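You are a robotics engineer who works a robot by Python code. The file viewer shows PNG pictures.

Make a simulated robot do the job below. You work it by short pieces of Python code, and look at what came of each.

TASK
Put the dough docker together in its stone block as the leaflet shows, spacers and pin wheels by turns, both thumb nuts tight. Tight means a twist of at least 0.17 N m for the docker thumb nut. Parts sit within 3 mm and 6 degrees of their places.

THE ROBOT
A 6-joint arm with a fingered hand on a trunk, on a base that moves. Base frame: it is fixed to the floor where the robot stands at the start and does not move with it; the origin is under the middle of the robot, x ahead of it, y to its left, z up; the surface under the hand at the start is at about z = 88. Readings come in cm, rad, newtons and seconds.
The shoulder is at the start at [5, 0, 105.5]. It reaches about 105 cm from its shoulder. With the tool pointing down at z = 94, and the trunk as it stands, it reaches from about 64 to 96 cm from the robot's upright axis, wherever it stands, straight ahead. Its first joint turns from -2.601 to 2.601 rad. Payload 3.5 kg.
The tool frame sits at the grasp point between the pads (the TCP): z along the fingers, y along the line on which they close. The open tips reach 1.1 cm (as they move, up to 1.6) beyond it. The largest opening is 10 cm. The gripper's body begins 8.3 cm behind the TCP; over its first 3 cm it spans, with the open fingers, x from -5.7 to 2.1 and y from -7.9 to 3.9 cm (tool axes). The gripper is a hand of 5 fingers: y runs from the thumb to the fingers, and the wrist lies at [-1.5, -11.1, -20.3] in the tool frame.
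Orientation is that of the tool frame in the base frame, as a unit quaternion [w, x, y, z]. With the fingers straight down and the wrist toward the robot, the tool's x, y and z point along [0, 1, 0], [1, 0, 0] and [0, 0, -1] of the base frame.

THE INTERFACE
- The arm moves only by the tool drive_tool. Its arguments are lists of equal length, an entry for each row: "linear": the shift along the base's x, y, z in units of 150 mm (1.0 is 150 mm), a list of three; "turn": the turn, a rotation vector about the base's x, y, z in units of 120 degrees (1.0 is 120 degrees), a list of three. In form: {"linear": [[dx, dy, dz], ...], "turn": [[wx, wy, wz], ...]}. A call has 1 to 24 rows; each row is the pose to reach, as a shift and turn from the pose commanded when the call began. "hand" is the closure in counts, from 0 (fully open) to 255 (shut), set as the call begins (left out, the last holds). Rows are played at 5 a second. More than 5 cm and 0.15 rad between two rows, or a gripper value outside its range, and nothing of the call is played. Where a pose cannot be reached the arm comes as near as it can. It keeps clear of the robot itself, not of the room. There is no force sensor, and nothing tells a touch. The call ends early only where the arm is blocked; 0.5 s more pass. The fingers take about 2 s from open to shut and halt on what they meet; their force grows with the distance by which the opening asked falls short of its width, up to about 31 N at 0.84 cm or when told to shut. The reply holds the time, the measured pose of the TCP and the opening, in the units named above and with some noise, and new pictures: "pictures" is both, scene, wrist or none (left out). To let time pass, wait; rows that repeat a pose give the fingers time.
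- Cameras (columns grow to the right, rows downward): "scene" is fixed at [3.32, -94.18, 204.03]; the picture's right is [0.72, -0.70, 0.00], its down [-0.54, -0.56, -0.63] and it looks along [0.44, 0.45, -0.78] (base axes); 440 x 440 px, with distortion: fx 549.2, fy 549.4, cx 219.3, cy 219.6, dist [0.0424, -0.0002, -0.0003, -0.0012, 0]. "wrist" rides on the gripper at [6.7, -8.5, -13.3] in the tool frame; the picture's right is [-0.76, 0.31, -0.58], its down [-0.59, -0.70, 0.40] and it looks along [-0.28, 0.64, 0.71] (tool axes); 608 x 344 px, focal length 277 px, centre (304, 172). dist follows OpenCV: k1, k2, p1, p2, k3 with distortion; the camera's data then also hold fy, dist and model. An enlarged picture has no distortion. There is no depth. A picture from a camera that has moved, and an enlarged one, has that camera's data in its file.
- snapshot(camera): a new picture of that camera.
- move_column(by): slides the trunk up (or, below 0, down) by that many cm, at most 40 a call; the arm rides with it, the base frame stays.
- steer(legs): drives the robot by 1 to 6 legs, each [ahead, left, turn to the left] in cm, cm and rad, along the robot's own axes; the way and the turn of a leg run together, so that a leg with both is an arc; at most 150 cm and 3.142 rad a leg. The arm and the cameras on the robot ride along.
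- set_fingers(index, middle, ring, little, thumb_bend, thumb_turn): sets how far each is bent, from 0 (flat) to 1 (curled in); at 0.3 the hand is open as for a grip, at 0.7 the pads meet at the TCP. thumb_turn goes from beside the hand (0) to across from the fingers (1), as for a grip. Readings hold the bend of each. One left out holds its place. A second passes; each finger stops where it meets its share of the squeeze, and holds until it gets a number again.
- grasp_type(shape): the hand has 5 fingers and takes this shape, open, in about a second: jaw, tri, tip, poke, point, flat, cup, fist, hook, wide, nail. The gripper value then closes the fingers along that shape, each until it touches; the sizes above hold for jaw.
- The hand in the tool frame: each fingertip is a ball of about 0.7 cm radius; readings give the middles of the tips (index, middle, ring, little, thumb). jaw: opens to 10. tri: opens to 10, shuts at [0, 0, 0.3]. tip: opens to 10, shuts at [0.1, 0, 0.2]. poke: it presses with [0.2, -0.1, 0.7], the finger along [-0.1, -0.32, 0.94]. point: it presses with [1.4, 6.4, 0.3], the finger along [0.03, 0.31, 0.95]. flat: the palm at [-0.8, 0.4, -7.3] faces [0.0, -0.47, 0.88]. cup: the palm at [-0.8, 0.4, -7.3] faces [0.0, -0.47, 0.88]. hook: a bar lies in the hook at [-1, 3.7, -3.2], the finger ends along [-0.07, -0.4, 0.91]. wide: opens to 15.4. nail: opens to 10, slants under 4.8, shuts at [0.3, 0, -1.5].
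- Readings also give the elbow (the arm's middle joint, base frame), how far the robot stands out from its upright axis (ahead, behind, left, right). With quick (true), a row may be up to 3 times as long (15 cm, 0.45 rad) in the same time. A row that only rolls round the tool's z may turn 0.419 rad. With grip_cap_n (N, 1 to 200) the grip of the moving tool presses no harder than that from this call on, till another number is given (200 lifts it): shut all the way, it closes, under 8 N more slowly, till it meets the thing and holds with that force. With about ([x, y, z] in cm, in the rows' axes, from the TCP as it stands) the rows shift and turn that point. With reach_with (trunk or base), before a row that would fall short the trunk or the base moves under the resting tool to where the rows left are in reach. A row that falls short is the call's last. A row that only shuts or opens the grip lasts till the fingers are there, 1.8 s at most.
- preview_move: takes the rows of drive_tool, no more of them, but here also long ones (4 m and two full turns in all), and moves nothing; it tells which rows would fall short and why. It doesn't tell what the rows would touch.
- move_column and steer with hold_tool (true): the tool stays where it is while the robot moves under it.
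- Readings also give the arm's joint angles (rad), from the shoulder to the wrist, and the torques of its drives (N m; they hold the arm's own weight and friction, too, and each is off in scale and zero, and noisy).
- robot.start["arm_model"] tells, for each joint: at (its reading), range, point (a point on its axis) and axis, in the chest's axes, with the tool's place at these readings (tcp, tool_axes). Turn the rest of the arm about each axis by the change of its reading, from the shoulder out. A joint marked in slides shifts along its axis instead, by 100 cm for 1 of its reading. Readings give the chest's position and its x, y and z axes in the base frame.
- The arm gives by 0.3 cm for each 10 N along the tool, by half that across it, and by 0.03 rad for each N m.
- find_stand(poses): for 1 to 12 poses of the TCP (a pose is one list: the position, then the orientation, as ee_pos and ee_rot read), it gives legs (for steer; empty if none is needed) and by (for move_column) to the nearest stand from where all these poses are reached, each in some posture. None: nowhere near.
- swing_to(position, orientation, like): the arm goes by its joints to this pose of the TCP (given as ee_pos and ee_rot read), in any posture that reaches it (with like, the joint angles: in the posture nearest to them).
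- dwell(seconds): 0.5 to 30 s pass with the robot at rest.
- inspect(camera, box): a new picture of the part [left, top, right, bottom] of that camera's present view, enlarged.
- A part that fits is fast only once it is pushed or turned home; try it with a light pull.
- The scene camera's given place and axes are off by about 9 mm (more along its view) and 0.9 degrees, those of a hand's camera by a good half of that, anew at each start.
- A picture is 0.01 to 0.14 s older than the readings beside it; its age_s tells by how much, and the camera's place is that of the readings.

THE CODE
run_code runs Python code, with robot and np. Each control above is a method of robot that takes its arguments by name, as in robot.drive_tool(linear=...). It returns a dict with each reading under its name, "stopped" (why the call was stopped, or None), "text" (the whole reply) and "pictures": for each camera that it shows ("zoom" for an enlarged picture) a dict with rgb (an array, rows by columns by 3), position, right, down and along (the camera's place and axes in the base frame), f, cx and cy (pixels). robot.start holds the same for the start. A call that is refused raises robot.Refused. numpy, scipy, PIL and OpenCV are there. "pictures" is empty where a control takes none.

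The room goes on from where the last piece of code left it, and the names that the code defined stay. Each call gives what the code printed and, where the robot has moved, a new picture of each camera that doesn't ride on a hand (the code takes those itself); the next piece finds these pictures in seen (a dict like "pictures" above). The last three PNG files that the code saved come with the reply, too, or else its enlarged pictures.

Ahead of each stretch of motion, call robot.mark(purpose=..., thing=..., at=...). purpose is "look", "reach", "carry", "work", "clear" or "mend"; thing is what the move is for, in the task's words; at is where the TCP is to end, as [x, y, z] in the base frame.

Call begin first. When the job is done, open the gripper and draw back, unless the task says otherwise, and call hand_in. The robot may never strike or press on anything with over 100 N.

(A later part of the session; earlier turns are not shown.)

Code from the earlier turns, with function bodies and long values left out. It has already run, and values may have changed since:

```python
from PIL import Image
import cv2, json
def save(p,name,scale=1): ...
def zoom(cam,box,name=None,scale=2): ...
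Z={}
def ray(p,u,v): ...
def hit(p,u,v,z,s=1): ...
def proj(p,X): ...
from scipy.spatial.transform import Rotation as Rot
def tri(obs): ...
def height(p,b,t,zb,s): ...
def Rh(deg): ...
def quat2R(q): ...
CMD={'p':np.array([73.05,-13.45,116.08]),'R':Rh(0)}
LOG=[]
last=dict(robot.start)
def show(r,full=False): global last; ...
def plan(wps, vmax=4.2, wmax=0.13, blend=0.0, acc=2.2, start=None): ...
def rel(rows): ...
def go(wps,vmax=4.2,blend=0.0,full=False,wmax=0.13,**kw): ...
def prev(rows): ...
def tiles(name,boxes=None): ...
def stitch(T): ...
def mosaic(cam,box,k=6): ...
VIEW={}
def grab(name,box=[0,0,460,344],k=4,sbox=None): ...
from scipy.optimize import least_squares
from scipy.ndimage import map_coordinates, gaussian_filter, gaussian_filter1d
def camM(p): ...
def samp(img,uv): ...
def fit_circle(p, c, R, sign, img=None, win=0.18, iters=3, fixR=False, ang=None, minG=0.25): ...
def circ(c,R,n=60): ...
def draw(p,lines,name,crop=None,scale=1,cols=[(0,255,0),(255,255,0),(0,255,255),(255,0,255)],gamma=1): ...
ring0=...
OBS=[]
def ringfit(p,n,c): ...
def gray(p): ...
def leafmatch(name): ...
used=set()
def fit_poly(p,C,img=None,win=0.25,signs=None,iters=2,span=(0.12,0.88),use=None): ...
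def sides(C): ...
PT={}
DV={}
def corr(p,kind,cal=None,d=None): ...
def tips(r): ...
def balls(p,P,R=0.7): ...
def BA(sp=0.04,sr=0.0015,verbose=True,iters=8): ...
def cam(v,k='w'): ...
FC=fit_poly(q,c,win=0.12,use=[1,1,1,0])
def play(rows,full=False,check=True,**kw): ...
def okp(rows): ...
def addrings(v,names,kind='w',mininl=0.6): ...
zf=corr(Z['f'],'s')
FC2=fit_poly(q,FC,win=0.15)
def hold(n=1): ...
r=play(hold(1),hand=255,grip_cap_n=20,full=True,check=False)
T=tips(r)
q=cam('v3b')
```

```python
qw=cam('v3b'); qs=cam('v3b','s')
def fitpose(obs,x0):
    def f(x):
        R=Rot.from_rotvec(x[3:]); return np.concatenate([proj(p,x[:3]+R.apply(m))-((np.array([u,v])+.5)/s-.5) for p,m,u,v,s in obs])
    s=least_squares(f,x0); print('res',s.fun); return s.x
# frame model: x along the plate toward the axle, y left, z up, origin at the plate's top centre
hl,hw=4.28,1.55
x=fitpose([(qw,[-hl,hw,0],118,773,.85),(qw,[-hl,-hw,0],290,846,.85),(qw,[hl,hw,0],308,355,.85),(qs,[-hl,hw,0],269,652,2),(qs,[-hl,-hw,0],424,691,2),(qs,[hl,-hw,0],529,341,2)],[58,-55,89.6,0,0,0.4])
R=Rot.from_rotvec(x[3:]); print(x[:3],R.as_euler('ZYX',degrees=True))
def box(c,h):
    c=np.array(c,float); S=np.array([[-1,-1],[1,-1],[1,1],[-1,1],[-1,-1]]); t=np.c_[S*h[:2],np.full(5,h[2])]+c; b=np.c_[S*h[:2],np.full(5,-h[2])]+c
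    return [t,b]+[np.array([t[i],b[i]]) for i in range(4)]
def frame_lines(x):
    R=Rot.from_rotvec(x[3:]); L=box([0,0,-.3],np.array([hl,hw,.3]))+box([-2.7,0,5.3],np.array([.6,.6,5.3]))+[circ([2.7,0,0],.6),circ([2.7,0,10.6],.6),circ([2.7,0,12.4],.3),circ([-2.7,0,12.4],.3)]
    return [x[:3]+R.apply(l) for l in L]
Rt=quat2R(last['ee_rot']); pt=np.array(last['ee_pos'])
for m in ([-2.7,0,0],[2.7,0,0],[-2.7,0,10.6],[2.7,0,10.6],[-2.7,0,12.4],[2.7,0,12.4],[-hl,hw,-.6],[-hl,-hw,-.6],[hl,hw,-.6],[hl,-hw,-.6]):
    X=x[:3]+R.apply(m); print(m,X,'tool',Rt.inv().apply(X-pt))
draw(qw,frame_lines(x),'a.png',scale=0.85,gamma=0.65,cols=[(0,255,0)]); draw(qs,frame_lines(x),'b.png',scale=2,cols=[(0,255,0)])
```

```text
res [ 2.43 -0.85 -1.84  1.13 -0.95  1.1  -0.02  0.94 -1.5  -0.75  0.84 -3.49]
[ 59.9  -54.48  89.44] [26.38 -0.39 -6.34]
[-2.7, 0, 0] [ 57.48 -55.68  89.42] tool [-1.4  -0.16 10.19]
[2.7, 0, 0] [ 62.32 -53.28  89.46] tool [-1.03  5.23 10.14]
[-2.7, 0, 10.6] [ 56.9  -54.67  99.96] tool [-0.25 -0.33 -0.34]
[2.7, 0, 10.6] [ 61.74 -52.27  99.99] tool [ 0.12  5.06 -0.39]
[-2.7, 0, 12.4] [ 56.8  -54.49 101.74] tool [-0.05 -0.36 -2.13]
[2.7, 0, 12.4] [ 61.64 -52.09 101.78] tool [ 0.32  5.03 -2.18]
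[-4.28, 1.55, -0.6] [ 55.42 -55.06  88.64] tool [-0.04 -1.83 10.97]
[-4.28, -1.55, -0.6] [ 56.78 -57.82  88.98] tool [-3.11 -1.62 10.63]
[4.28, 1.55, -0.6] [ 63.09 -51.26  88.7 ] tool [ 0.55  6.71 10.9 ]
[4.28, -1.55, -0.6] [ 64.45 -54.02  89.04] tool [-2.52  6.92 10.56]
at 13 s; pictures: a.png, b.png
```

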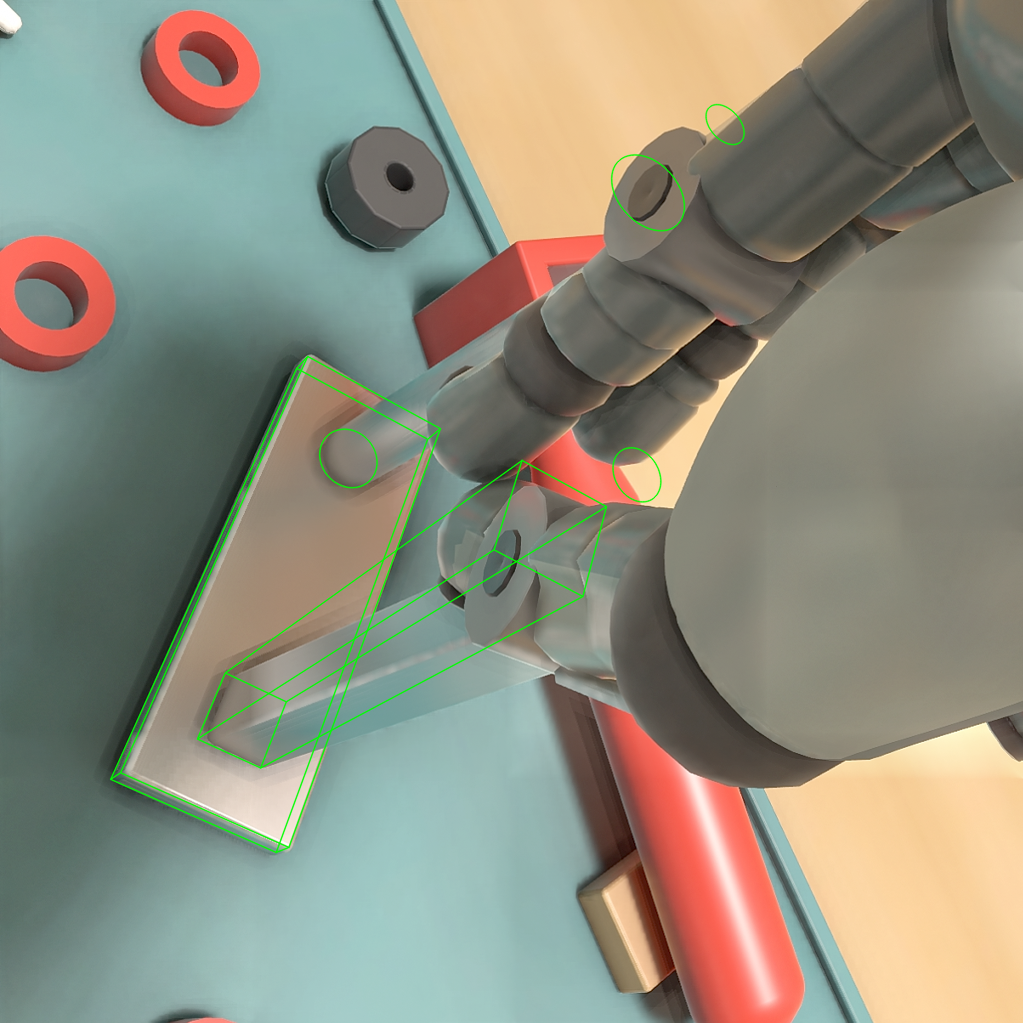

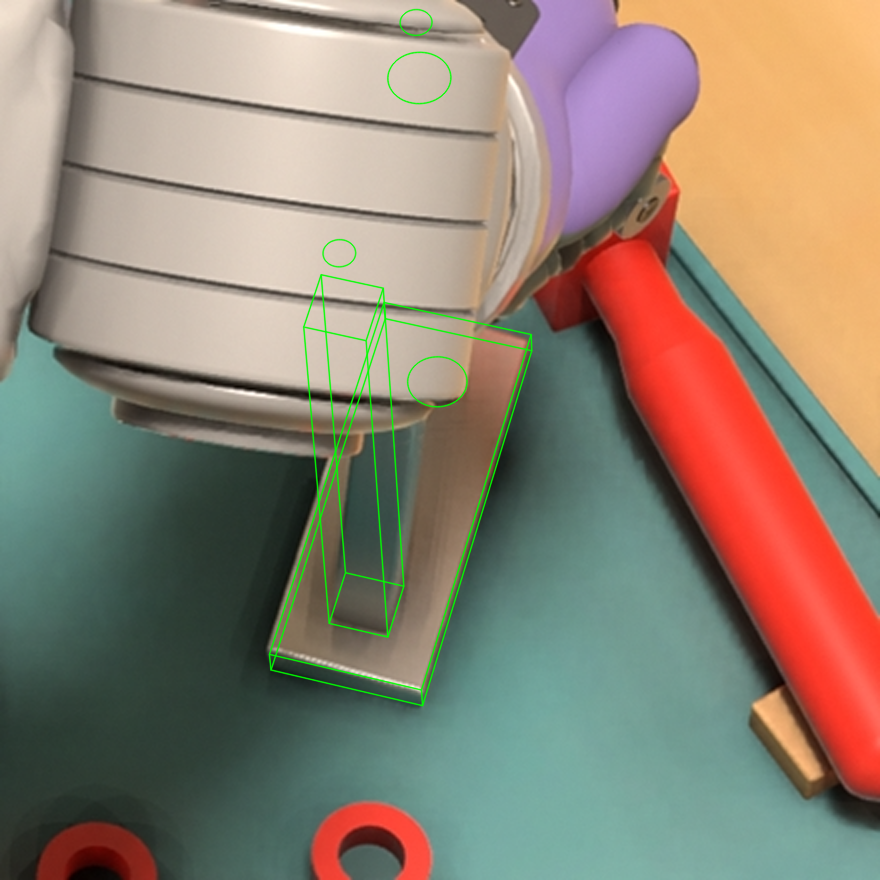

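```python
robot.mark(purpose='mend',thing='docker frame',at=[57.1,-54.3,99.6])
r=robot.dwell(seconds=0.5); show(r); print(r['fingertips'],r['bend'])
def fitpose2(pts,lns,x0,flat=None):
    def f(x):
        R=Rot.from_rotvec(x[3:]); o=[proj(p,x[:3]+R.apply(m))-((np.array([u,v])+.5)/s-.5) for p,m,u,v,s in pts]
        for p,a,b,u,v,s in lns:
            A,B=proj(p,x[:3]+R.apply([a,b])); t=(B-A)/np.linalg.norm(B-A); d=(np.array([u,v])+.5)/s-.5-A; o.append([t[0]*d[1]-t[1]*d[0]])
        return np.concatenate(o)
    s=least_squares(f,x0); print('res',s.fun); return s.x
pts=[(qw,[-hl,hw,0],118,773,.85),(qw,[-hl,-hw,0],290,846,.85),(qw,[hl,hw,0],308,355,.85),(qs,[-hl,hw,0],269,652,2),(qs,[-hl,-hw,0],424,691,2),(qs,[hl,-hw,0],529,341,2)]
a=.57
lns=[(qw,[-2.7+a,a,0],[-2.7+a,a,10],437,588,.85),(qw,[-2.7-a,-a,0],[-2.7-a,-a,10],540,678,.85),(qs,[-2.7-a,a,0],[-2.7-a,a,10],350,460,2),(qs,[-2.7-a,-a,0],[-2.7-a,-a,10],412,430,2)]
x=fitpose2(pts,lns,x); R=Rot.from_rotvec(x[3:]); print(x[:3],R.as_euler('ZYX',degrees=True))
for m in ([-2.7,0,10.6],[2.7,0,10.6],[-hl,hw,-.6],[-hl,-hw,-.6],[hl,hw,-.6],[hl,-hw,-.6]):
    X=x[:3]+R.apply(m); print(m,X,'tool',Rt.inv().apply(X-pt))
draw(qw,frame_lines(x)+balls(qw,tips(r)),'a.png',scale=0.85,gamma=0.65,cols=[(0,255,0)]); draw(qs,frame_lines(x),'b.png',scale=2,cols=[(0,255,0)])
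```

```text
t 13.2 pos [57.11, -54.3, 99.61] err [0.16 0.   0.11] rot(deg) [-0.1   0.06 -0.07] w 0.26 stopped None
[[0.97, 0.47, 0.25], [-0.92, 1.74, 0.27], [-2.38, -1.7, -4.15], [-3.32, -1.59, -5.05], [-0.1, -0.32, 0.15]] [0.71, 0.62, 0.94, 0.96, 0.7, 1.0]
res [ 6.48  0.69 -5.9   3.11 -0.01 -2.63  1.03  0.72 -0.32  2.4  -0.19 -1.72  3.87 -1.59 -0.17 -1.02]
[ 59.91 -54.49  89.38] [27.01 -0.87 -0.4 ]
[-2.7, 0, 10.6] [ 57.33 -55.72  99.94] tool [-1.38 -0.34 -0.32]
[2.7, 0, 10.6] [ 62.14 -53.27 100.02] tool [-0.95  5.04 -0.41]
[-4.28, 1.55, -0.6] [ 55.4  -55.05  88.7 ] tool [-0.02 -1.84 10.91]
[-4.28, -1.55, -0.6] [ 56.81 -57.81  88.72] tool [-3.11 -1.59 10.89]
[4.28, 1.55, -0.6] [ 63.03 -51.16  88.83] tool [ 0.67  6.69 10.77]
[4.28, -1.55, -0.6] [ 64.44 -53.92  88.85] tool [-2.42  6.94 10.75]
at 13 s; pictures: scene, a.png, b.png
```

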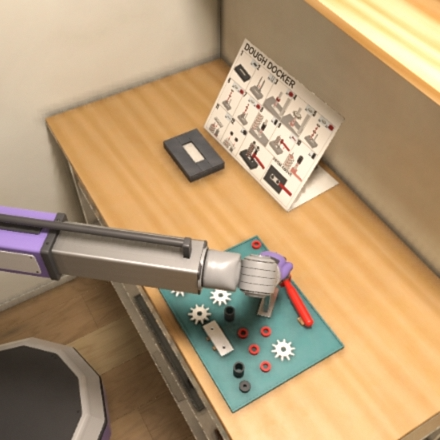

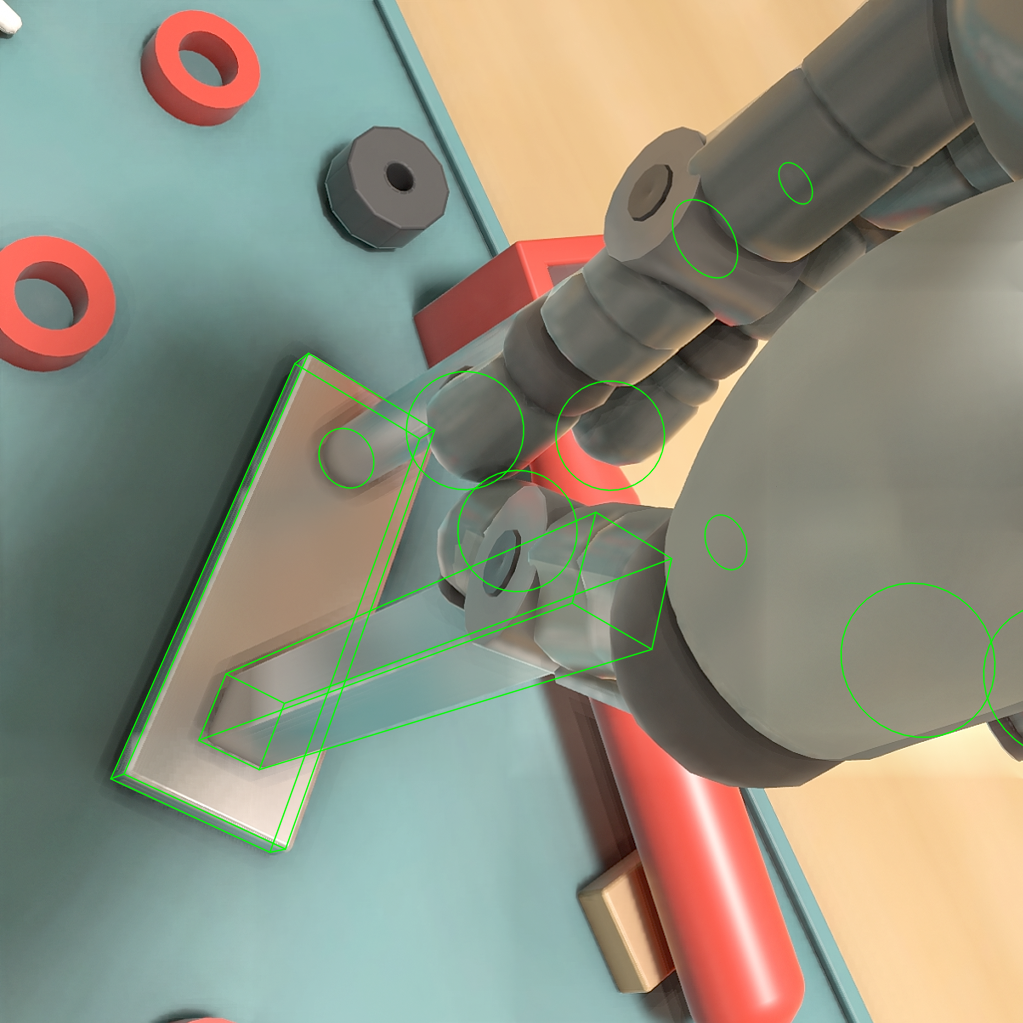

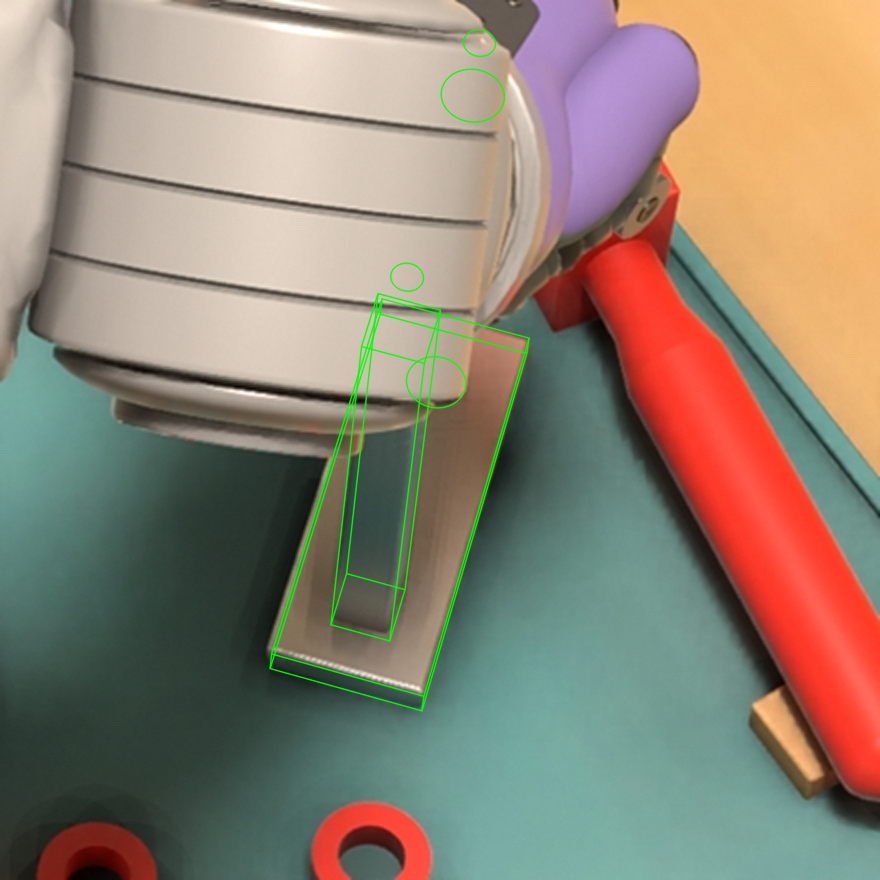

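```python
robot.mark(purpose='mend',thing='docker frame',at=[57.4,-55.7,99.5])
xt=Rh(22.5).apply([1,0,0]); yt=Rh(22.5).apply([0,1,0])
r=go([(CMD['p']+0.15*xt+[0,0,1],None,1.0),(CMD['p']+0.15*xt+[0,0,3],None,1.5),([57.3,-55.6,104.2],Rh(26.5))],vmax=2,blend=0.5)
r=robot.grasp_type(shape='tip'); show(r); print(r['fingertips'],r['bend'])
V=grab('v4',sbox=[225,250,300,330]); q=cam('v4'); T=tips(r)
draw(q,balls(q,T)+frame_lines(x),'a.png',scale=0.7,cols=[(0,255,0)]); q=cam('v4','s'); draw(q,frame_lines(x),'b.png',scale=1.5,cols=[(0,255,0)])
```

```text
t 14.5 pos [57.08, -55.75, 104.17] err [-0.22 -0.15 -0.03] rot(deg) [-0.19  0.12 -0.  ] w 0.0 stopped None
t 15.4 pos [57.07, -55.74, 104.15] err [-0.23 -0.14 -0.05] rot(deg) [-0.19  0.12 -0.  ] w 9.6 stopped None
[[0.2, 5.14, 0.1], [-0.93, -1.15, -3.11], [-2.33, -1.67, -4.23], [-3.29, -1.74, -5.11], [-0.07, -5.42, 0.41]] [0.33, 0.91, 0.94, 0.97, 0.3, 1.0]
at 15 s; pictures: scene, a.png, b.png
```

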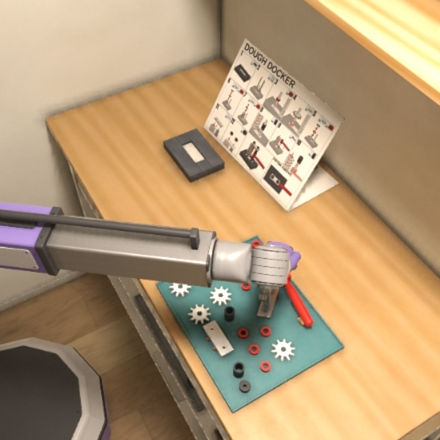

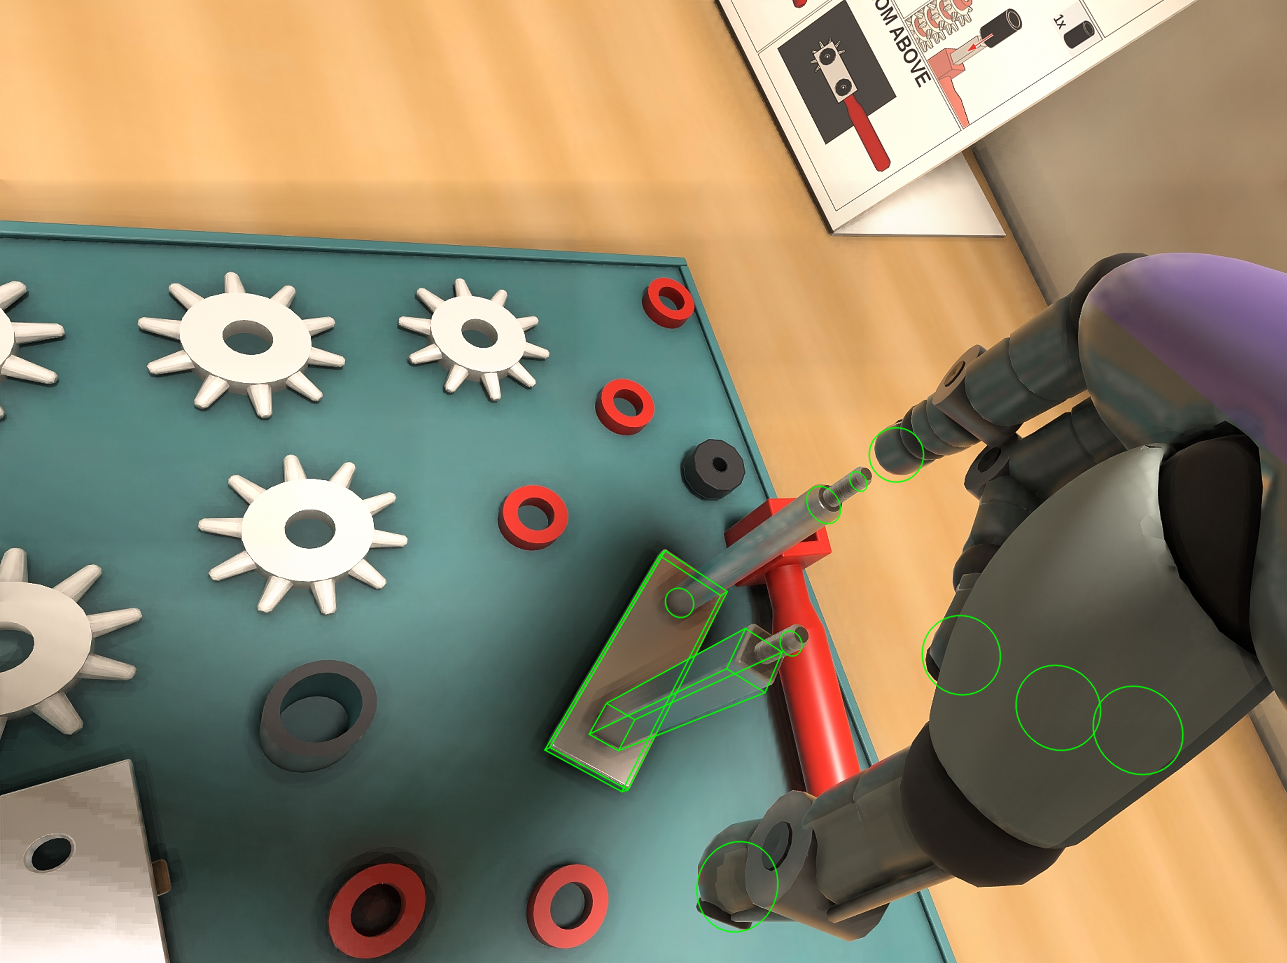

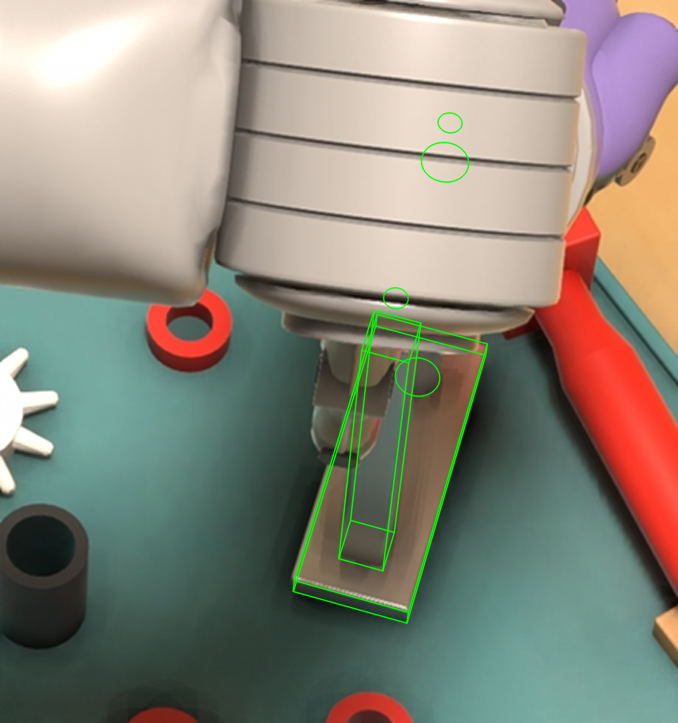

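```python
addrings('v4',list(ring0)); addrings('v3b',list(ring0))
BA(sp=0.08,sr=0.002,verbose=False)
for v in DV: print(v,DV[v][:3],np.degrees(DV[v][3:]))
q=cam('v4'); ZT=PT['sp3'][2]-0.8; print(ZT)
s1=hit(q,864,477,102.02,0.7); s2=hit(q,800,635,102.02,0.7); print(s1,s2,np.linalg.norm(s1-s2),np.degrees(np.arctan2(*(s1-s2)[1::-1])))
C0=[x[:3]*[1,1,0]+[0,0,ZT+.55]+Rot.from_euler('z',27,degrees=True).apply(m) for m in([-hl,hw,0],[-hl,-hw,0],[hl,-hw,0],[hl,hw,0])]
F3=fit_poly(q,C0,win=0.2); print(sides(F3),F3.mean(0))
F4=fit_poly(cam('v4','s'),C0,win=0.2,use=[1,1,1,0]); print(sides(F4),F4.mean(0))
def toolcam(v):
    p=corr(VIEW[v]['w'],'w'); r=VIEW[v]['r']; Ri=quat2R(r['ee_rot']).inv(); q=dict(p)
    q.update(position=Ri.apply(p['position']-np.array(r['ee_pos'])),right=Ri.apply(p['right']),down=Ri.apply(p['down']),along=Ri.apply(p['along'])); return q
def hitx(p,u,v,x,s):
    o,d=ray(p,(u+.5)/s-.5,(v+.5)/s-.5); return o+d*(x-o[0])/d[0]
tc=toolcam('v3b'); print('index PIP',hitx(tc,650,190,1.85,.85),'DIP',hitx(tc,555,365,0.97,.85),'tip',hitx(tc,478,430,0.97,.85),'thumb IP',hitx(tc,503,562,0.9,.85),'thumb tip',hitx(tc,490,540,-0.1,.85))
tc=toolcam('v4'); print('index PIP',hitx(tc,955,372,1.2,.7),'tip',hitx(tc,898,452,.2,.7),'mid PIP',hitx(tc,990,460,-0.05,.7),'mid DIP',hitx(tc,980,565,-0.93,.7),'thumb IP',hitx(tc,778,843,.9,.7),'thumb tip',hitx(tc,740,865,-0.07,.7))
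draw(q,[np.vstack([F3,F3[:1]]),s1,s2],'a.png',crop=[700,500,1500,1380],scale=1.2,gamma=0.65)
```

```text
sp1 [0.08 0.16 0.  ] 0.647 1.158; sp2 [0.07 0.15 0.  ] 0.649 1.159; sp3 [0.06 0.13 0.  ] 0.651 1.155; sp4 [0.03 0.08 0.  ] 0.653 1.15; sp5 [0.04 0.07 0.  ] 0.654 1.152; w2 [0.04 0.15 0.  ] 0.654 1.701; w3 [0.06 0.16 0.  ] 0.652 1.701; w4 [0.04 0.13 0.  ] 0.653 1.701; 
sp2 [-0.02  0.05  0.  ] 0.65 1.15; sp3 [0.   0.04 0.  ] 0.652 1.148; 
rms 0.11766725888197381 w [0.13 0.39 0.1 ] [-0.06  0.18  0.21] +- [0.06 0.06 0.09] [0.1  0.14 0.1 ] 
s [-0.33 -0.55 -0.98] [0.11 0.66 0.64]
extra [array([ 0.2 ,  0.13,  0.35, -0.22, -0.3 ,  0.44, -0.24, -1.12]), array([-1.47,  0.2 , -1.49, -0.64,  1.72,  0.51])]
v0 [-0.08  0.02  0.06] [ 0.03  0.02 -0.03]
v1 [ 0.09  0.01 -0.  ] [ 0.04 -0.03  0.05]
v2 [0.01 0.04 0.  ] [ 0.   -0.02 -0.04]
v3b [0.01 0.   0.03] [ 0.02 -0.03 -0.04]
v4 [-0.   -0.06 -0.06] [-0.04 -0.01 -0.03]
89.01258822040421
[ 62.12 -53.34 102.02] [ 57.4  -55.73 102.02] 5.2869956139125245 26.854239831904685
(array([3.18, 8.47, 3.19, 8.49]), array([ -63.31,   26.83,  116.21, -153.14])) [ 59.86 -54.48  89.56]
(array([3.11, 8.63, 3.14, 8.75]), array([ -62.  ,   26.82,  115.78, -153.  ])) [ 59.93 -54.49  89.56]
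index PIP [ 1.85  1.22 -3.91] DIP [ 0.97  0.71 -1.44] tip [ 0.97  0.32 -0.12] thumb IP [ 0.9  -1.99 -1.83] thumb tip [-0.1  -0.26  0.76]
index PIP [ 1.2   4.75 -3.35] tip [0.2  5.18 0.04] mid PIP [-0.05  2.82 -3.69] mid DIP [-0.93  0.96 -3.02] thumb IP [ 0.9  -5.31 -2.41] thumb tip [-0.07 -5.06  0.59]
at 15 s; pictures: a.png
```

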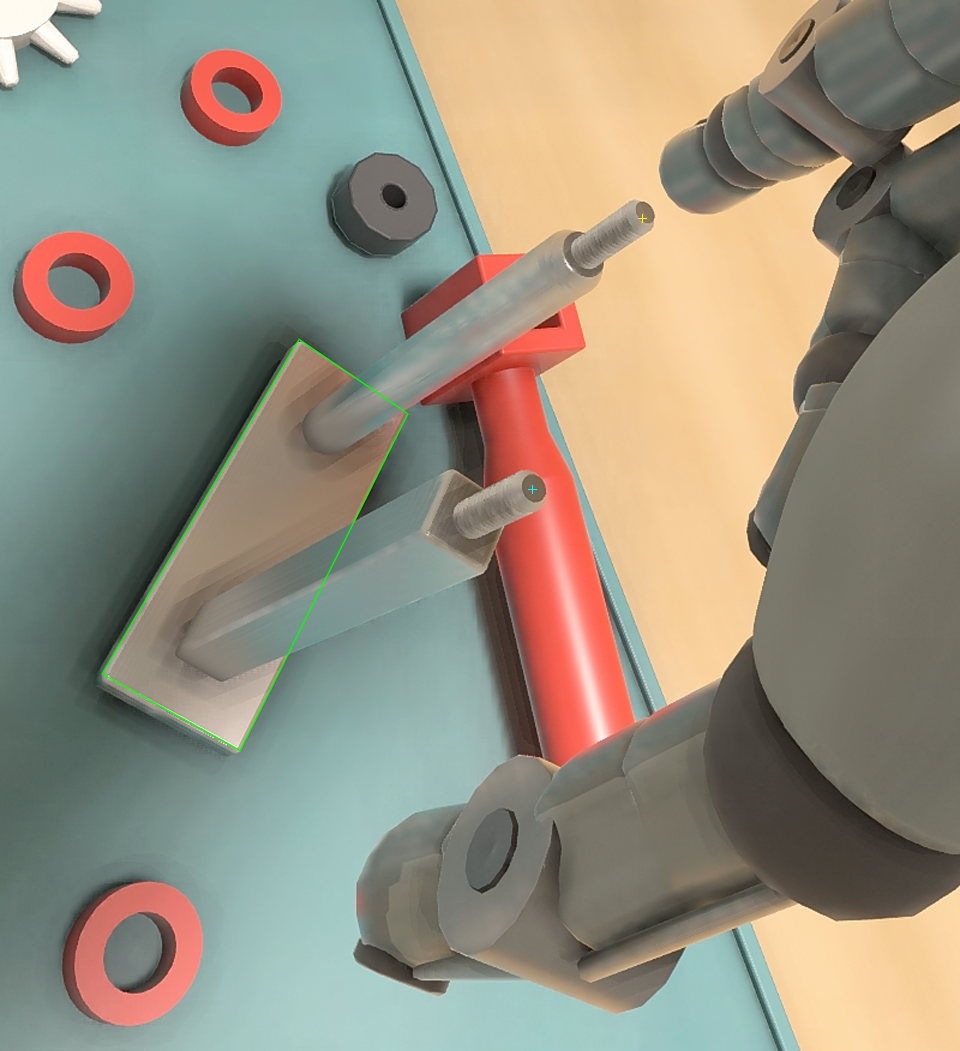

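```python
AM=robot.start['arm_model']
def FK(q,chest=None):
    T=np.eye(4)
    for i in range(7):
        d=q[i]-AM['at'][i]; a=np.array(AM['axis'][i]); p=np.array(AM['point'][i]); M=np.eye(4)
        if AM['slides'][i]: M[:3,3]=a*100*d
        else: R=Rot.from_rotvec(a*d).as_matrix(); M[:3,:3]=R; M[:3,3]=p-R@p
        T=T@M
    p=T[:3,:3]@AM['tcp']+T[:3,3]; R=T[:3,:3]@np.array(AM['tool_axes']).T
    if chest is not None: C=np.array(chest[1]).T; p=C@p+chest[0]; R=C@R
    return p,R
for c,R,r in LOG:
    p,_=FK(r['joint angles'],(r['chest position'],r['chest axes']))
    print(r['clock'],'cmd',c,'err',np.array(r['ee_pos'])-c,'fk-meas',p-r['ee_pos'],r['joint angles'],r['chest position'],r['robot x, y, heading'],r['joint torques'])
```

```text
0.9 cmd [ 73.05 -13.45 116.08] err [ 0.06  0.03 -0.02] fk-meas [-0.11 -0.12 -0.02] [0.258, 2.054, 0.0, 0.185, 0.155, -1.428, -0.23] [0.07, 0.03, 105.42] [0.25, 0.12, -0.002] [0.01, 15.81, -0.26, 10.22, 0.67, 0.47, -0.13]
3.6 cmd [ 57.  -53.6 112. ] err [3.18 8.16 0.7 ] fk-meas [ 0.01 -0.09  0.06] [0.841, 1.958, 0.0, 0.251, 0.592, -1.653, -1.023] [0.05, -0.06, 105.4] [0.25, 0.12, -0.002] [-0.34, 17.62, -0.05, 7.66, 1.12, 0.11, -0.04]
6.5 cmd [ 60.18 -45.44 112.7 ] err [0.04 0.07 0.09] fk-meas [-0.07 -0.04  0.02] [0.841, 1.751, 0.0, 0.208, 0.592, -1.482, -1.138] [0.02, 0.02, 120.73] [0.25, 0.12, -0.002] [-0.27, 17.49, -0.22, 2.87, 1.3, -0.03, -0.11]
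7.8 cmd [ 57.2 -54.2 103.7] err [0.04 0.08 0.03] fk-meas [-0.2  -0.02 -0.02] [0.953, 1.616, 0.0, 0.253, 0.628, -1.471, -1.365] [0.02, -0.01, 120.73] [0.25, 0.12, -0.002] [-0.34, 18.52, -0.45, -0.68, 1.19, -0.08, -0.08]
8.7 cmd [ 56.95 -54.3   99.5 ] err [ 0.16 -0.01  0.06] fk-meas [-0.15  0.02 -0.03] [0.955, 1.559, 0.0, 0.253, 0.632, -1.426, -1.4] [0.02, -0.02, 120.73] [0.25, 0.12, -0.002] [-0.18, 18.53, -0.82, -1.92, 1.29, 0.02, -0.16]
10.9 cmd [ 56.95 -54.3   99.5 ] err [ 0.16 -0.01  0.11] fk-meas [-0.14  0.01 -0.  ] [0.955, 1.56, 0.0, 0.253, 0.632, -1.426, -1.4] [0.02, -0.01, 120.73] [0.25, 0.12, -0.002] [-0.21, 18.72, -0.11, -1.64, 1.24, -0.12, -0.04]
13.2 cmd [ 56.95 -54.3   99.5 ] err [0.16 0.   0.11] fk-meas [-0.15 -0.   -0.  ] [0.955, 1.56, 0.0, 0.253, 0.632, -1.426, -1.4] [0.01, -0.01, 120.73] [0.25, 0.12, -0.002] [-0.09, 18.43, -0.12, -1.39, 1.25, -0.1, -0.1]
14.5 cmd [ 57.3 -55.6 104.2] err [-0.22 -0.15 -0.03] fk-meas [ 0.11  0.11 -0.01] [0.963, 1.621, 0.0, 0.274, 0.635, -1.522, -1.426] [0.02, -0.02, 120.73] [0.25, 0.12, -0.002] [-0.05, 18.17, -0.07, -0.26, 1.25, -0.1, -0.11]
15.4 cmd [ 57.3 -55.6 104.2] err [-0.23 -0.14 -0.05] fk-meas [0.12 0.12 0.02] [0.963, 1.621, 0.0, 0.274, 0.635, -1.522, -1.424] [0.02, -0.01, 120.73] [0.25, 0.12, -0.002] [-0.3, 18.91, -0.39, -0.23, 1.27, -0.14, -0.06]
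at 15 s; pictures: none, as the robot has not moved
```

```python
tgt=np.array([57.5,-55.72,99.85])
rows=[(CMD['p']+(np.r_[tgt[:2],103.6]-CMD['p'])*(i+1)/8,Rh(26.8)) for i in range(8)]
rows+=plan([(tgt,None)],vmax=1.2,start=rows[-1])
r=play(rows,hand=189); print(r['fingertips'],r['bend'])
V=grab('v5',box=[180,120,400,320],k=5); q=cam('v5'); x=np.r_[59.85,-54.49,89.62,0,0,np.radians(26.8)]
draw(q,balls(q,tips(r))+frame_lines(x),'a.png',scale=0.9,cols=[(0,255,0)],gamma=0.7)
print(quat2R(r['ee_rot']).inv().apply(np.array([57.44,-55.71,99.5])-r['ee_pos']))
```

```text
t 18.3 pos [57.47, -55.86, 99.96] err [-0.03 -0.14  0.11] rot(deg) [-0.04  0.16  0.11] w 2.7 stopped None
[[0.02, 2.04, 0.44], [-0.93, -1.15, -3.11], [-2.23, -1.63, -4.06], [-3.28, -1.59, -4.9], [-0.01, -2.14, 0.24]] [0.59, 0.91, 0.93, 0.96, 0.6, 1.0]
[0.15 0.04 0.46]
at 18 s; pictures: scene, a.png
```

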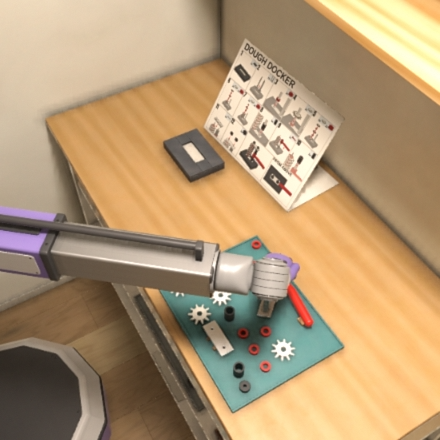

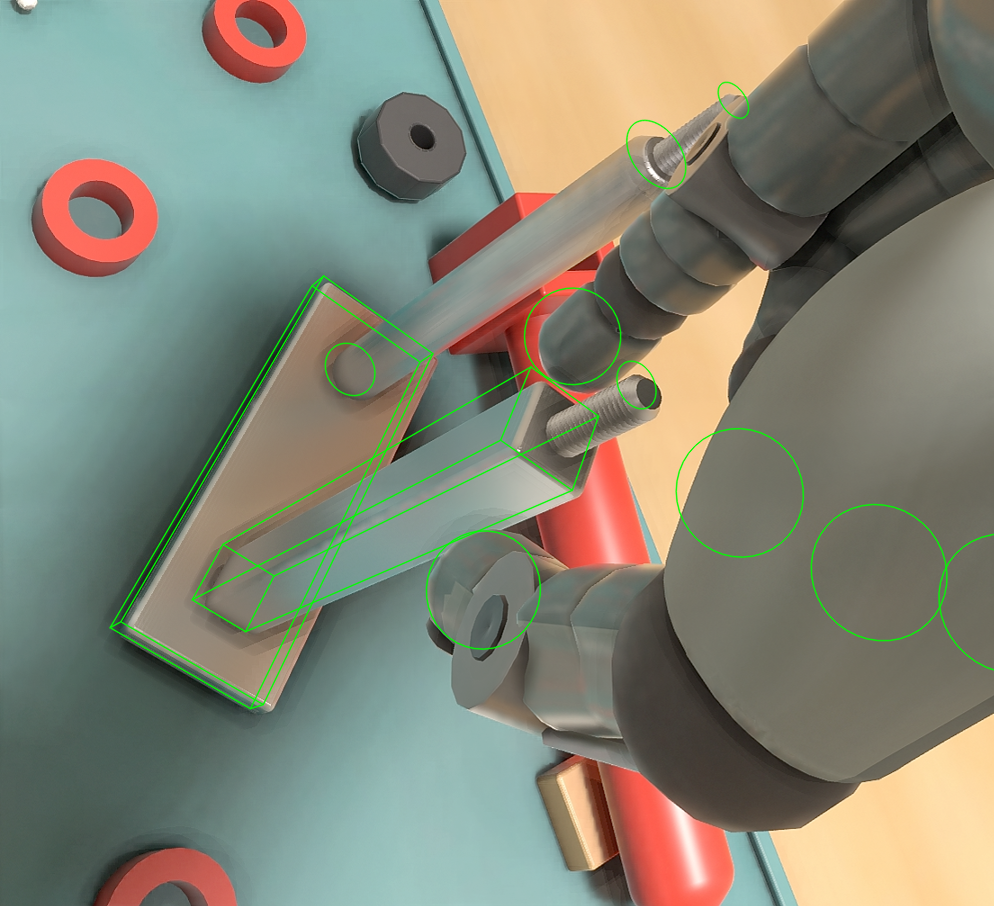

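```python
r=play(hold(1),hand=255,grip_cap_n=25,check=False); print(r['fingertips'],r['bend'])
V=grab('v6',box=[180,120,400,320],k=5); q=cam('v6')
draw(q,balls(q,tips(r))+frame_lines(x),'a.png',scale=0.9,cols=[(0,255,0)],gamma=0.7)
```

```text
t 20.2 pos [57.45, -55.87, 99.95] err [-0.05 -0.15  0.1 ] rot(deg) [-0.1   0.06  0.11] w 0.71 stopped None
[[0.22, 0.93, 0.17], [-0.93, -1.4, -3.61], [-2.37, -1.76, -4.57], [-3.22, -1.79, -5.56], [-0.13, -1.01, 0.32]] [0.68, 0.94, 0.97, 1.0, 0.68, 1.0]
at 20 s; pictures: scene, a.png
```

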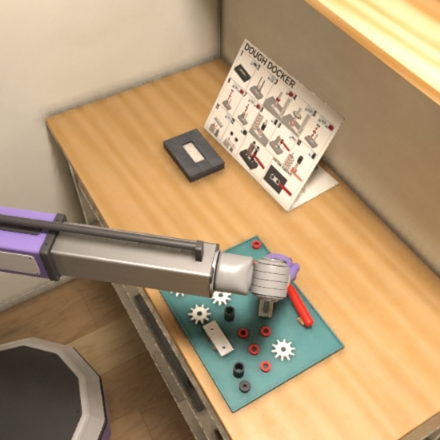

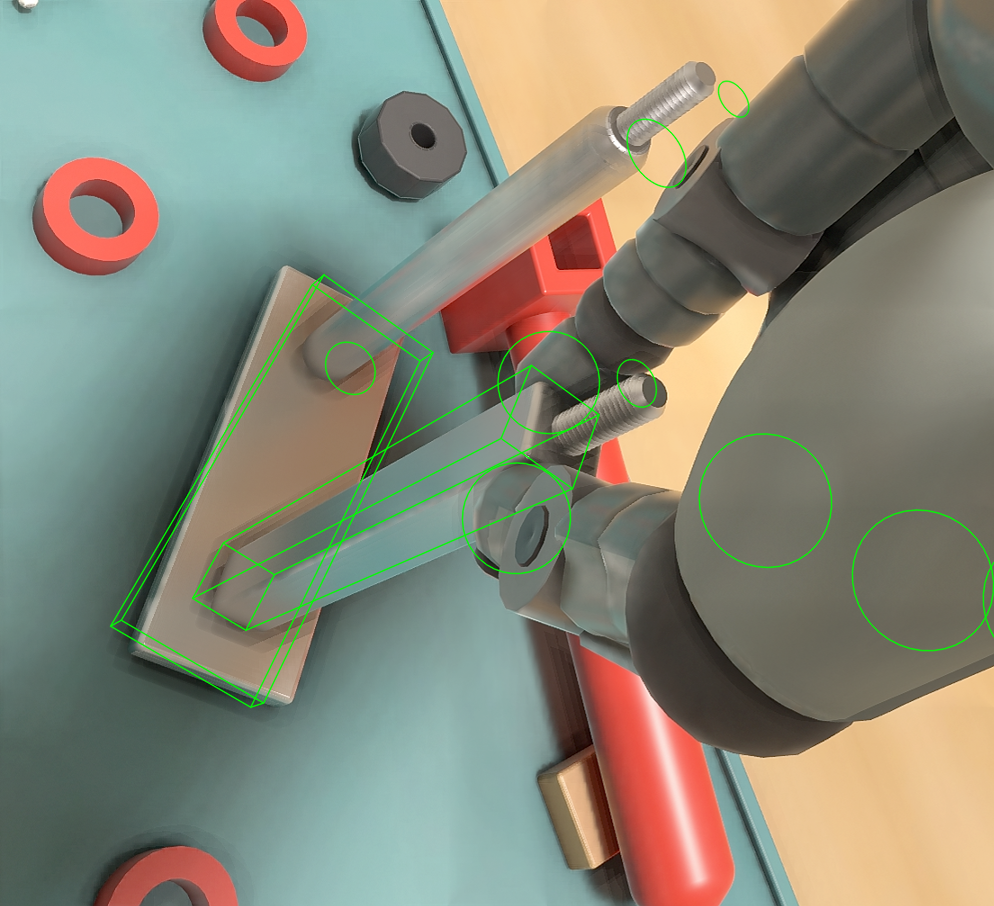

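```python
robot.mark(purpose='carry',thing='docker frame',at=[80.8,-8.0,101.3])
r=go([(CMD['p']+[0,0,4],None)],vmax=1.0); print(r['fingertips'],r['bend'])
V=grab('v7',box=[150,100,400,344],k=5,sbox=[225,250,300,330]); q=cam('v7')
draw(q,[],'a.png',scale=0.8,gamma=0.7); draw(cam('v7','s'),[],'b.png',scale=1.6)
```

```text
t 21.8 pos [57.55, -55.83, 103.8] err [ 0.05 -0.11 -0.05] rot(deg) [-0.2   0.12  0.11] w 0.63 stopped None
[[0.23, 1.07, 0.29], [-0.77, -1.45, -4.91], [-2.3, -1.92, -5.49], [-3.16, -1.65, -6.27], [-0.1, -0.88, 0.24]] [0.67, 1.0, 1.0, 1.0, 0.68, 1.0]
at 22 s; pictures: scene, a.png, b.png
```

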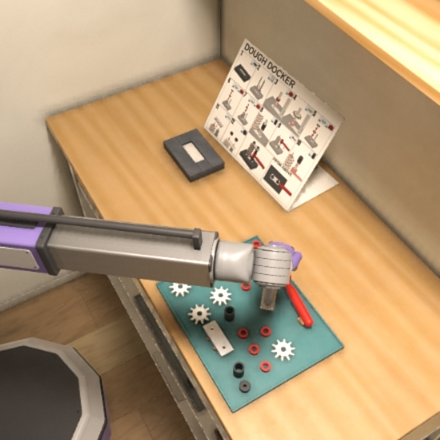

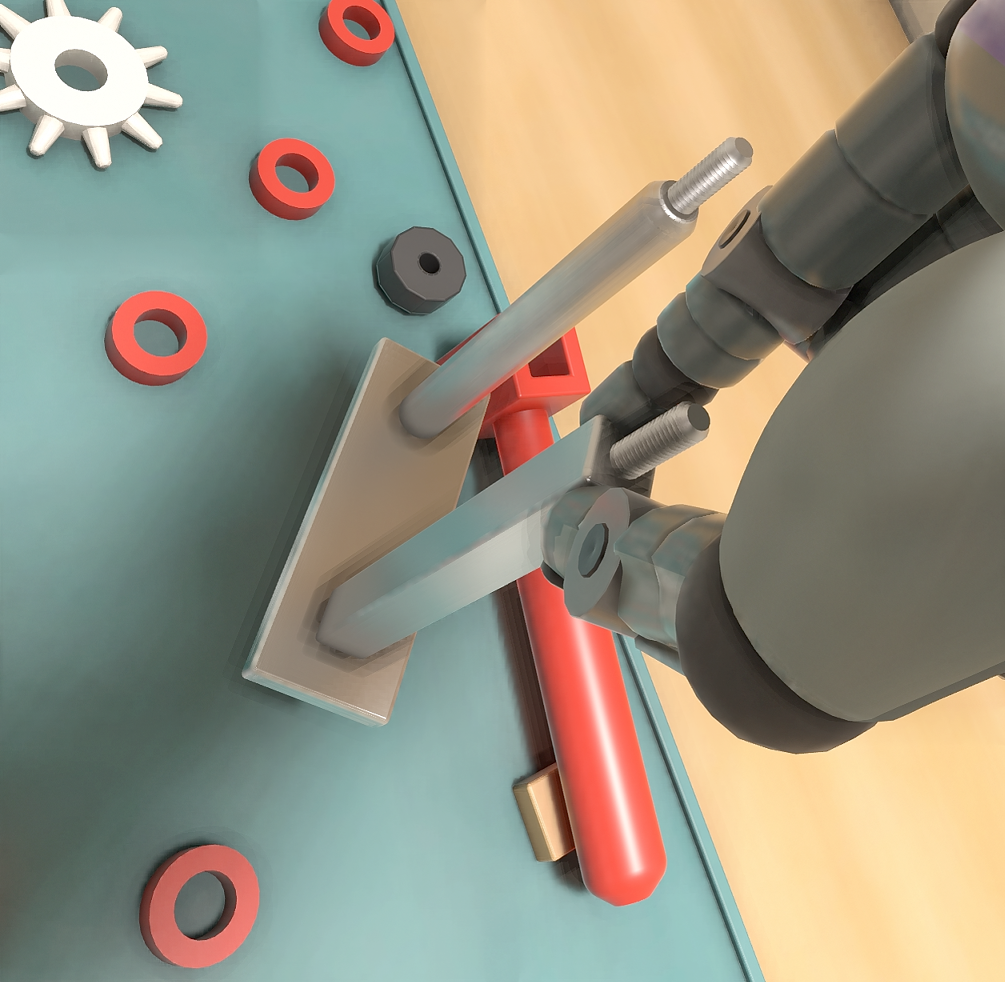

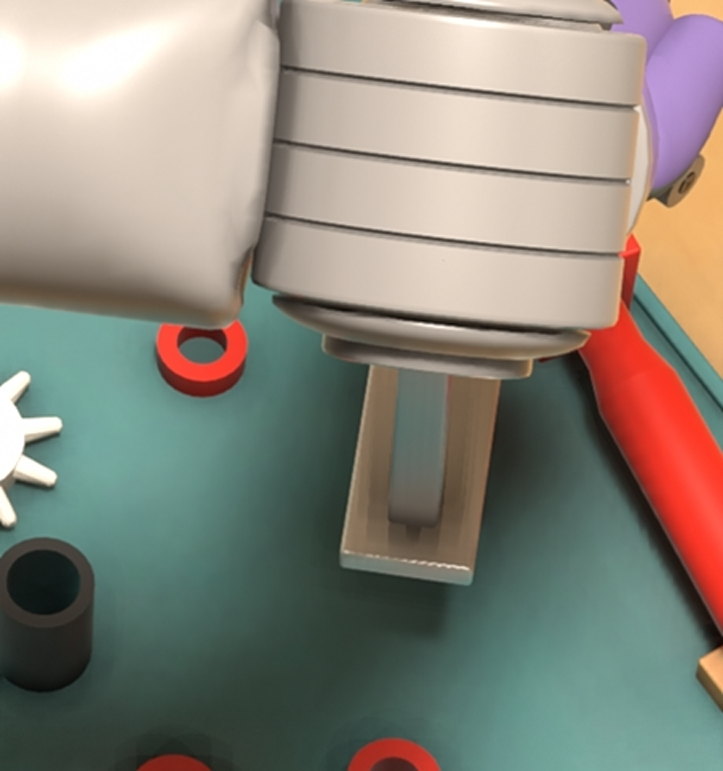

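```python
def sil(prims,R,t,campos,step=0.15):
    # silhouette samples (object frame) and their tangents
    o=R.inv().apply(campos-t); P=[];T=[]
    def seg(a,b,r,out=None,m=0.15):
        L=np.linalg.norm(b-a); d=(b-a)/L; n=max(2,int((L-2*m)/step)); s=np.linspace(m,L-m,n); X=a+s[:,None]*d
        v=o-a; v=v-(v@d)*d; D=np.linalg.norm(v); v/=D; n_=np.cross(d,v)
        for sg in ((1,-1) if out is None else (np.sign(n_@out),)):
            P.append(X+r*(sg*n_*np.sqrt(1-(r/D)**2)+v*r/D)); T.append(np.tile(d,(n,1)))
    for pr in prims:
        if pr[0]=='box':
            c,h,r=np.array(pr[1],float),np.array(pr[2],float),pr[3]; E=np.eye(3)
            for k in range(3):
                i,j=(k+1)%3,(k+2)%3
                for si in(1,-1):
                    for sj in(1,-1):
                        fi=si*(o[i]-c[i])>h[i]; fj=sj*(o[j]-c[j])>h[j]
                        if fi!=fj and (len(pr)<5 or k in pr[4]):
                            m=c+si*(h[i]-r)*E[i]+sj*(h[j]-r)*E[j]; seg(m-h[k]*E[k],m+h[k]*E[k],r,si*E[i]+sj*E[j])
        elif pr[0]=='cyl': seg(np.array(pr[1],float),np.array(pr[2],float),pr[3],m=0.05)
        elif pr[0]=='line':
            a,b=np.array(pr[1],float),np.array(pr[2],float); L=np.linalg.norm(b-a); n=max(2,int(L/step)); P.append(a+np.linspace(0.04,.96,n)[:,None]*(b-a)); T.append(np.tile((b-a)/L,(n,1)))
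        elif pr[0] in('circ','far','near'):
            c,r=np.array(pr[1],float),pr[2]; n=max(16,int(2*np.pi*r/step*1.5)); a=np.linspace(0,2*np.pi,n,endpoint=False); D=np.stack([np.cos(a),np.sin(a),0*a],1); k=np.ones(n,bool)
            v=(o-c)[:2]; v/=np.linalg.norm(v)
            if pr[0]=='far': k=D[:,:2]@v<-0.1
            if pr[0]=='near': k=D[:,:2]@v>0.1
            P.append((c+r*D)[k]); T.append(np.stack([-np.sin(a),np.cos(a),0*a],1)[k])
    return np.vstack(P),np.vstack(T)
def edgefit(views,model,x0,free=None,wins=(0.25,0.15,0.08,0.05),prior=None,masks=None,gmin=2.0,step=0.15,quiet=False):
    x=np.array(x0,float); free=np.arange(len(x)) if free is None else np.array(free)
    imgs=[cv2.GaussianBlur(p['rgb'],(0,0),0.8).astype(np.float32) for p in views]
    def pts(x,p):
        R=Rot.from_rotvec(x[3:6]); P,T=sil(model(x),R,x[:3],p['position'],step); X=x[:3]+R.apply(P); return X,R.apply(T),P
    for win in wins:
        M=[]
        for vi,(p,im) in enumerate(zip(views,imgs)):
            X,T,P=pts(x,p); uv=proj(p,X); t=proj(p,X+0.01*T)-uv; t/=np.linalg.norm(t,axis=1)[:,None]; n=np.c_[-t[:,1],t[:,0]]
            sc=p['f']/((X-p['position'])@p['along']); w=max(3,int(win*sc.mean())+1); s=np.arange(-w-2,w+2.01,0.5)
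            G2=0
            for c in range(3):
                I=sum(samp(im[...,c],uv[:,None]+n[:,None]*s[None,:,None]+k*t[:,None]) for k in(-1.5,0,1.5))/3; G2=G2+gaussian_filter1d(I,1.0,axis=1,order=1,mode='nearest')**2
            G=np.sqrt(G2)*2; Gw=G*np.exp(-0.5*(s/(w*1.0))**2); k=Gw[:,4:-4].argmax(1)+4; ii=np.arange(len(k)); g,gm,gp=G[ii,k],G[ii,k-1],G[ii,k+1]
            off=s[k]+0.5*np.clip(0.5*(gm-gp)/np.minimum(gm-2*g+gp,-1e-9),-1,1); H,W=im.shape[:2]
            ok=(g>gmin)&(k>4)&(k<len(s)-5)&(uv[:,0]>w)&(uv[:,1]>w)&(uv[:,0]<W-w)&(uv[:,1]<H-w)
            if masks and masks[vi] is not None: ok&=masks[vi](uv,P)
            M.append((uv+n*off[:,None],n,ok,sc,P,x.copy()))
        nP=len(x)>6
        def f(z):
            y=x.copy(); y[free]=z; out=[]
            for p,(e,n,ok,sc,P,_) in zip(views,M):
                if nP:
                    X=pts(y,p)[0]
                    if len(X)!=len(P): X=y[:3]+Rot.from_rotvec(y[3:6]).apply(P)
                else: X=y[:3]+Rot.from_rotvec(y[3:6]).apply(P)
                out.append((((proj(p,X)-e)*n).sum(1)/sc)[ok]/0.015)
            if prior: out.append(prior(y))
            return np.concatenate(out)
        s_=least_squares(f,x[free],loss='cauchy',f_scale=max(1,win/0.06),diff_step=None); x[free]=s_.x
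    res=s_.fun; 
    try: sd=np.sqrt(np.diag(np.linalg.inv(s_.jac.T@s_.jac)))
    except: sd=None
    if not quiet: print('edges',[int(m[2].sum()) for m in M],'inl',round(float((abs(res)<2).mean()),2),'med',round(float(np.median(abs(res))*0.015),3),'sd',None if sd is None else np.round(sd,3).tolist())
    global EF; EF=[(p,pts(x,p)[0],m) for p,m in zip(views,M)]
    return x
def showfit(i,name,margin=40,size=900,gamma=0.7):
    p,X,m=EF[i]; uv=proj(p,X); H,W=p['rgb'].shape[:2]; x0,y0=np.maximum(uv.min(0)-margin,0).astype(int); x1,y1=np.minimum(uv.max(0)+margin,[W,H]).astype(int); s=size/max(x1-x0,y1-y0)
    im=draw(p,[],None,crop=[x0,y0,x1,y1],scale=s,gamma=gamma)
    for u,ok in zip((uv-[x0,y0]+.5)*s-.5,m[2] if len(m[2])==len(uv) else [1]*len(uv)): cv2.circle(im,tuple((u*16).astype(int).tolist()),20,(0,255,0) if ok else (0,0,255),-1,cv2.LINE_AA,4)
    if name: Image.fromarray(im).save(name)
    return im
def frame_m(x):
    L,W,a,H=x[6:10] if len(x)>6 else FD
    return [('box',[0,0,-.3],[L,W,.3],0.07,(0,1)),('box',[-2.7,0,5.3],[a,a,5.0],0.07,(2,)),('cyl',[2.7,0,.3],[2.7,0,10.2],.6),('cyl',[2.7,0,10.9],[2.7,0,12.2],.295),('cyl',[-2.7,0,10.9],[-2.7,0,12.2],.295),('circ',[2.7,0,H],.235),('circ',[-2.7,0,H],.235)]
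xf=edgefit([cam('v4'),cam('v4','s')],frame_m,[59.85,-54.49,89.62,0,0,np.radians(26.8),4.28,1.58,0.58,12.45],free=[0,1,2,5,6,7,8,9],masks=[None,lambda uv,P:(P[:,2]<3)&(P[:,0]<2)])
print(xf,np.degrees(xf[5])); showfit(0,'a.png'); FD=xf[6:10]
q=cam('v7'); qs=cam('v7','s')
x7=fitpose2([(q,[2.7,0,FD[3]],741,152,.8),(q,[-2.7,0,FD[3]],699,419,.8),(q,[-hl,hw,0],246,670,.8),(q,[-hl,-hw,0],386,720,.8),(q,[hl,hw,0],384,338,.8),(qs,[-hl,hw,0],341,553,1.6),(qs,[-hl,-hw,0],473,569,1.6)],[],[59.6,-54,93.6,0,0,0.6])
x7=edgefit([q,qs],frame_m,x7,masks=[None,lambda uv,P:(P[:,2]<3)&(P[:,0]<1)],wins=(0.15,0.08,0.05)); print(x7[:3],Rot.from_rotvec(x7[3:]).as_euler('ZYX',degrees=True)); showfit(0,'b.png')
```

```text
edges [426, 126] inl 0.86 med 0.005 sd None
[ 59.81 -54.5   89.88   0.     0.     0.47   4.13   1.56   0.59  12.25] 26.862080166862334
res [ 0.56  0.87 -0.84 -0.99  4.72 -1.14 -1.23  3.06 -1.28 -3.42 -0.77  1.2  -2.79  3.6 ]
edges [405, 100] inl 0.69 med 0.005 sd [0.006, 0.002, 0.009, 0.0, 0.001, 0.0]
[ 59.6  -54.65  93.65] [34.22  2.11 -1.69]
at 22 s; pictures: a.png, b.png
```

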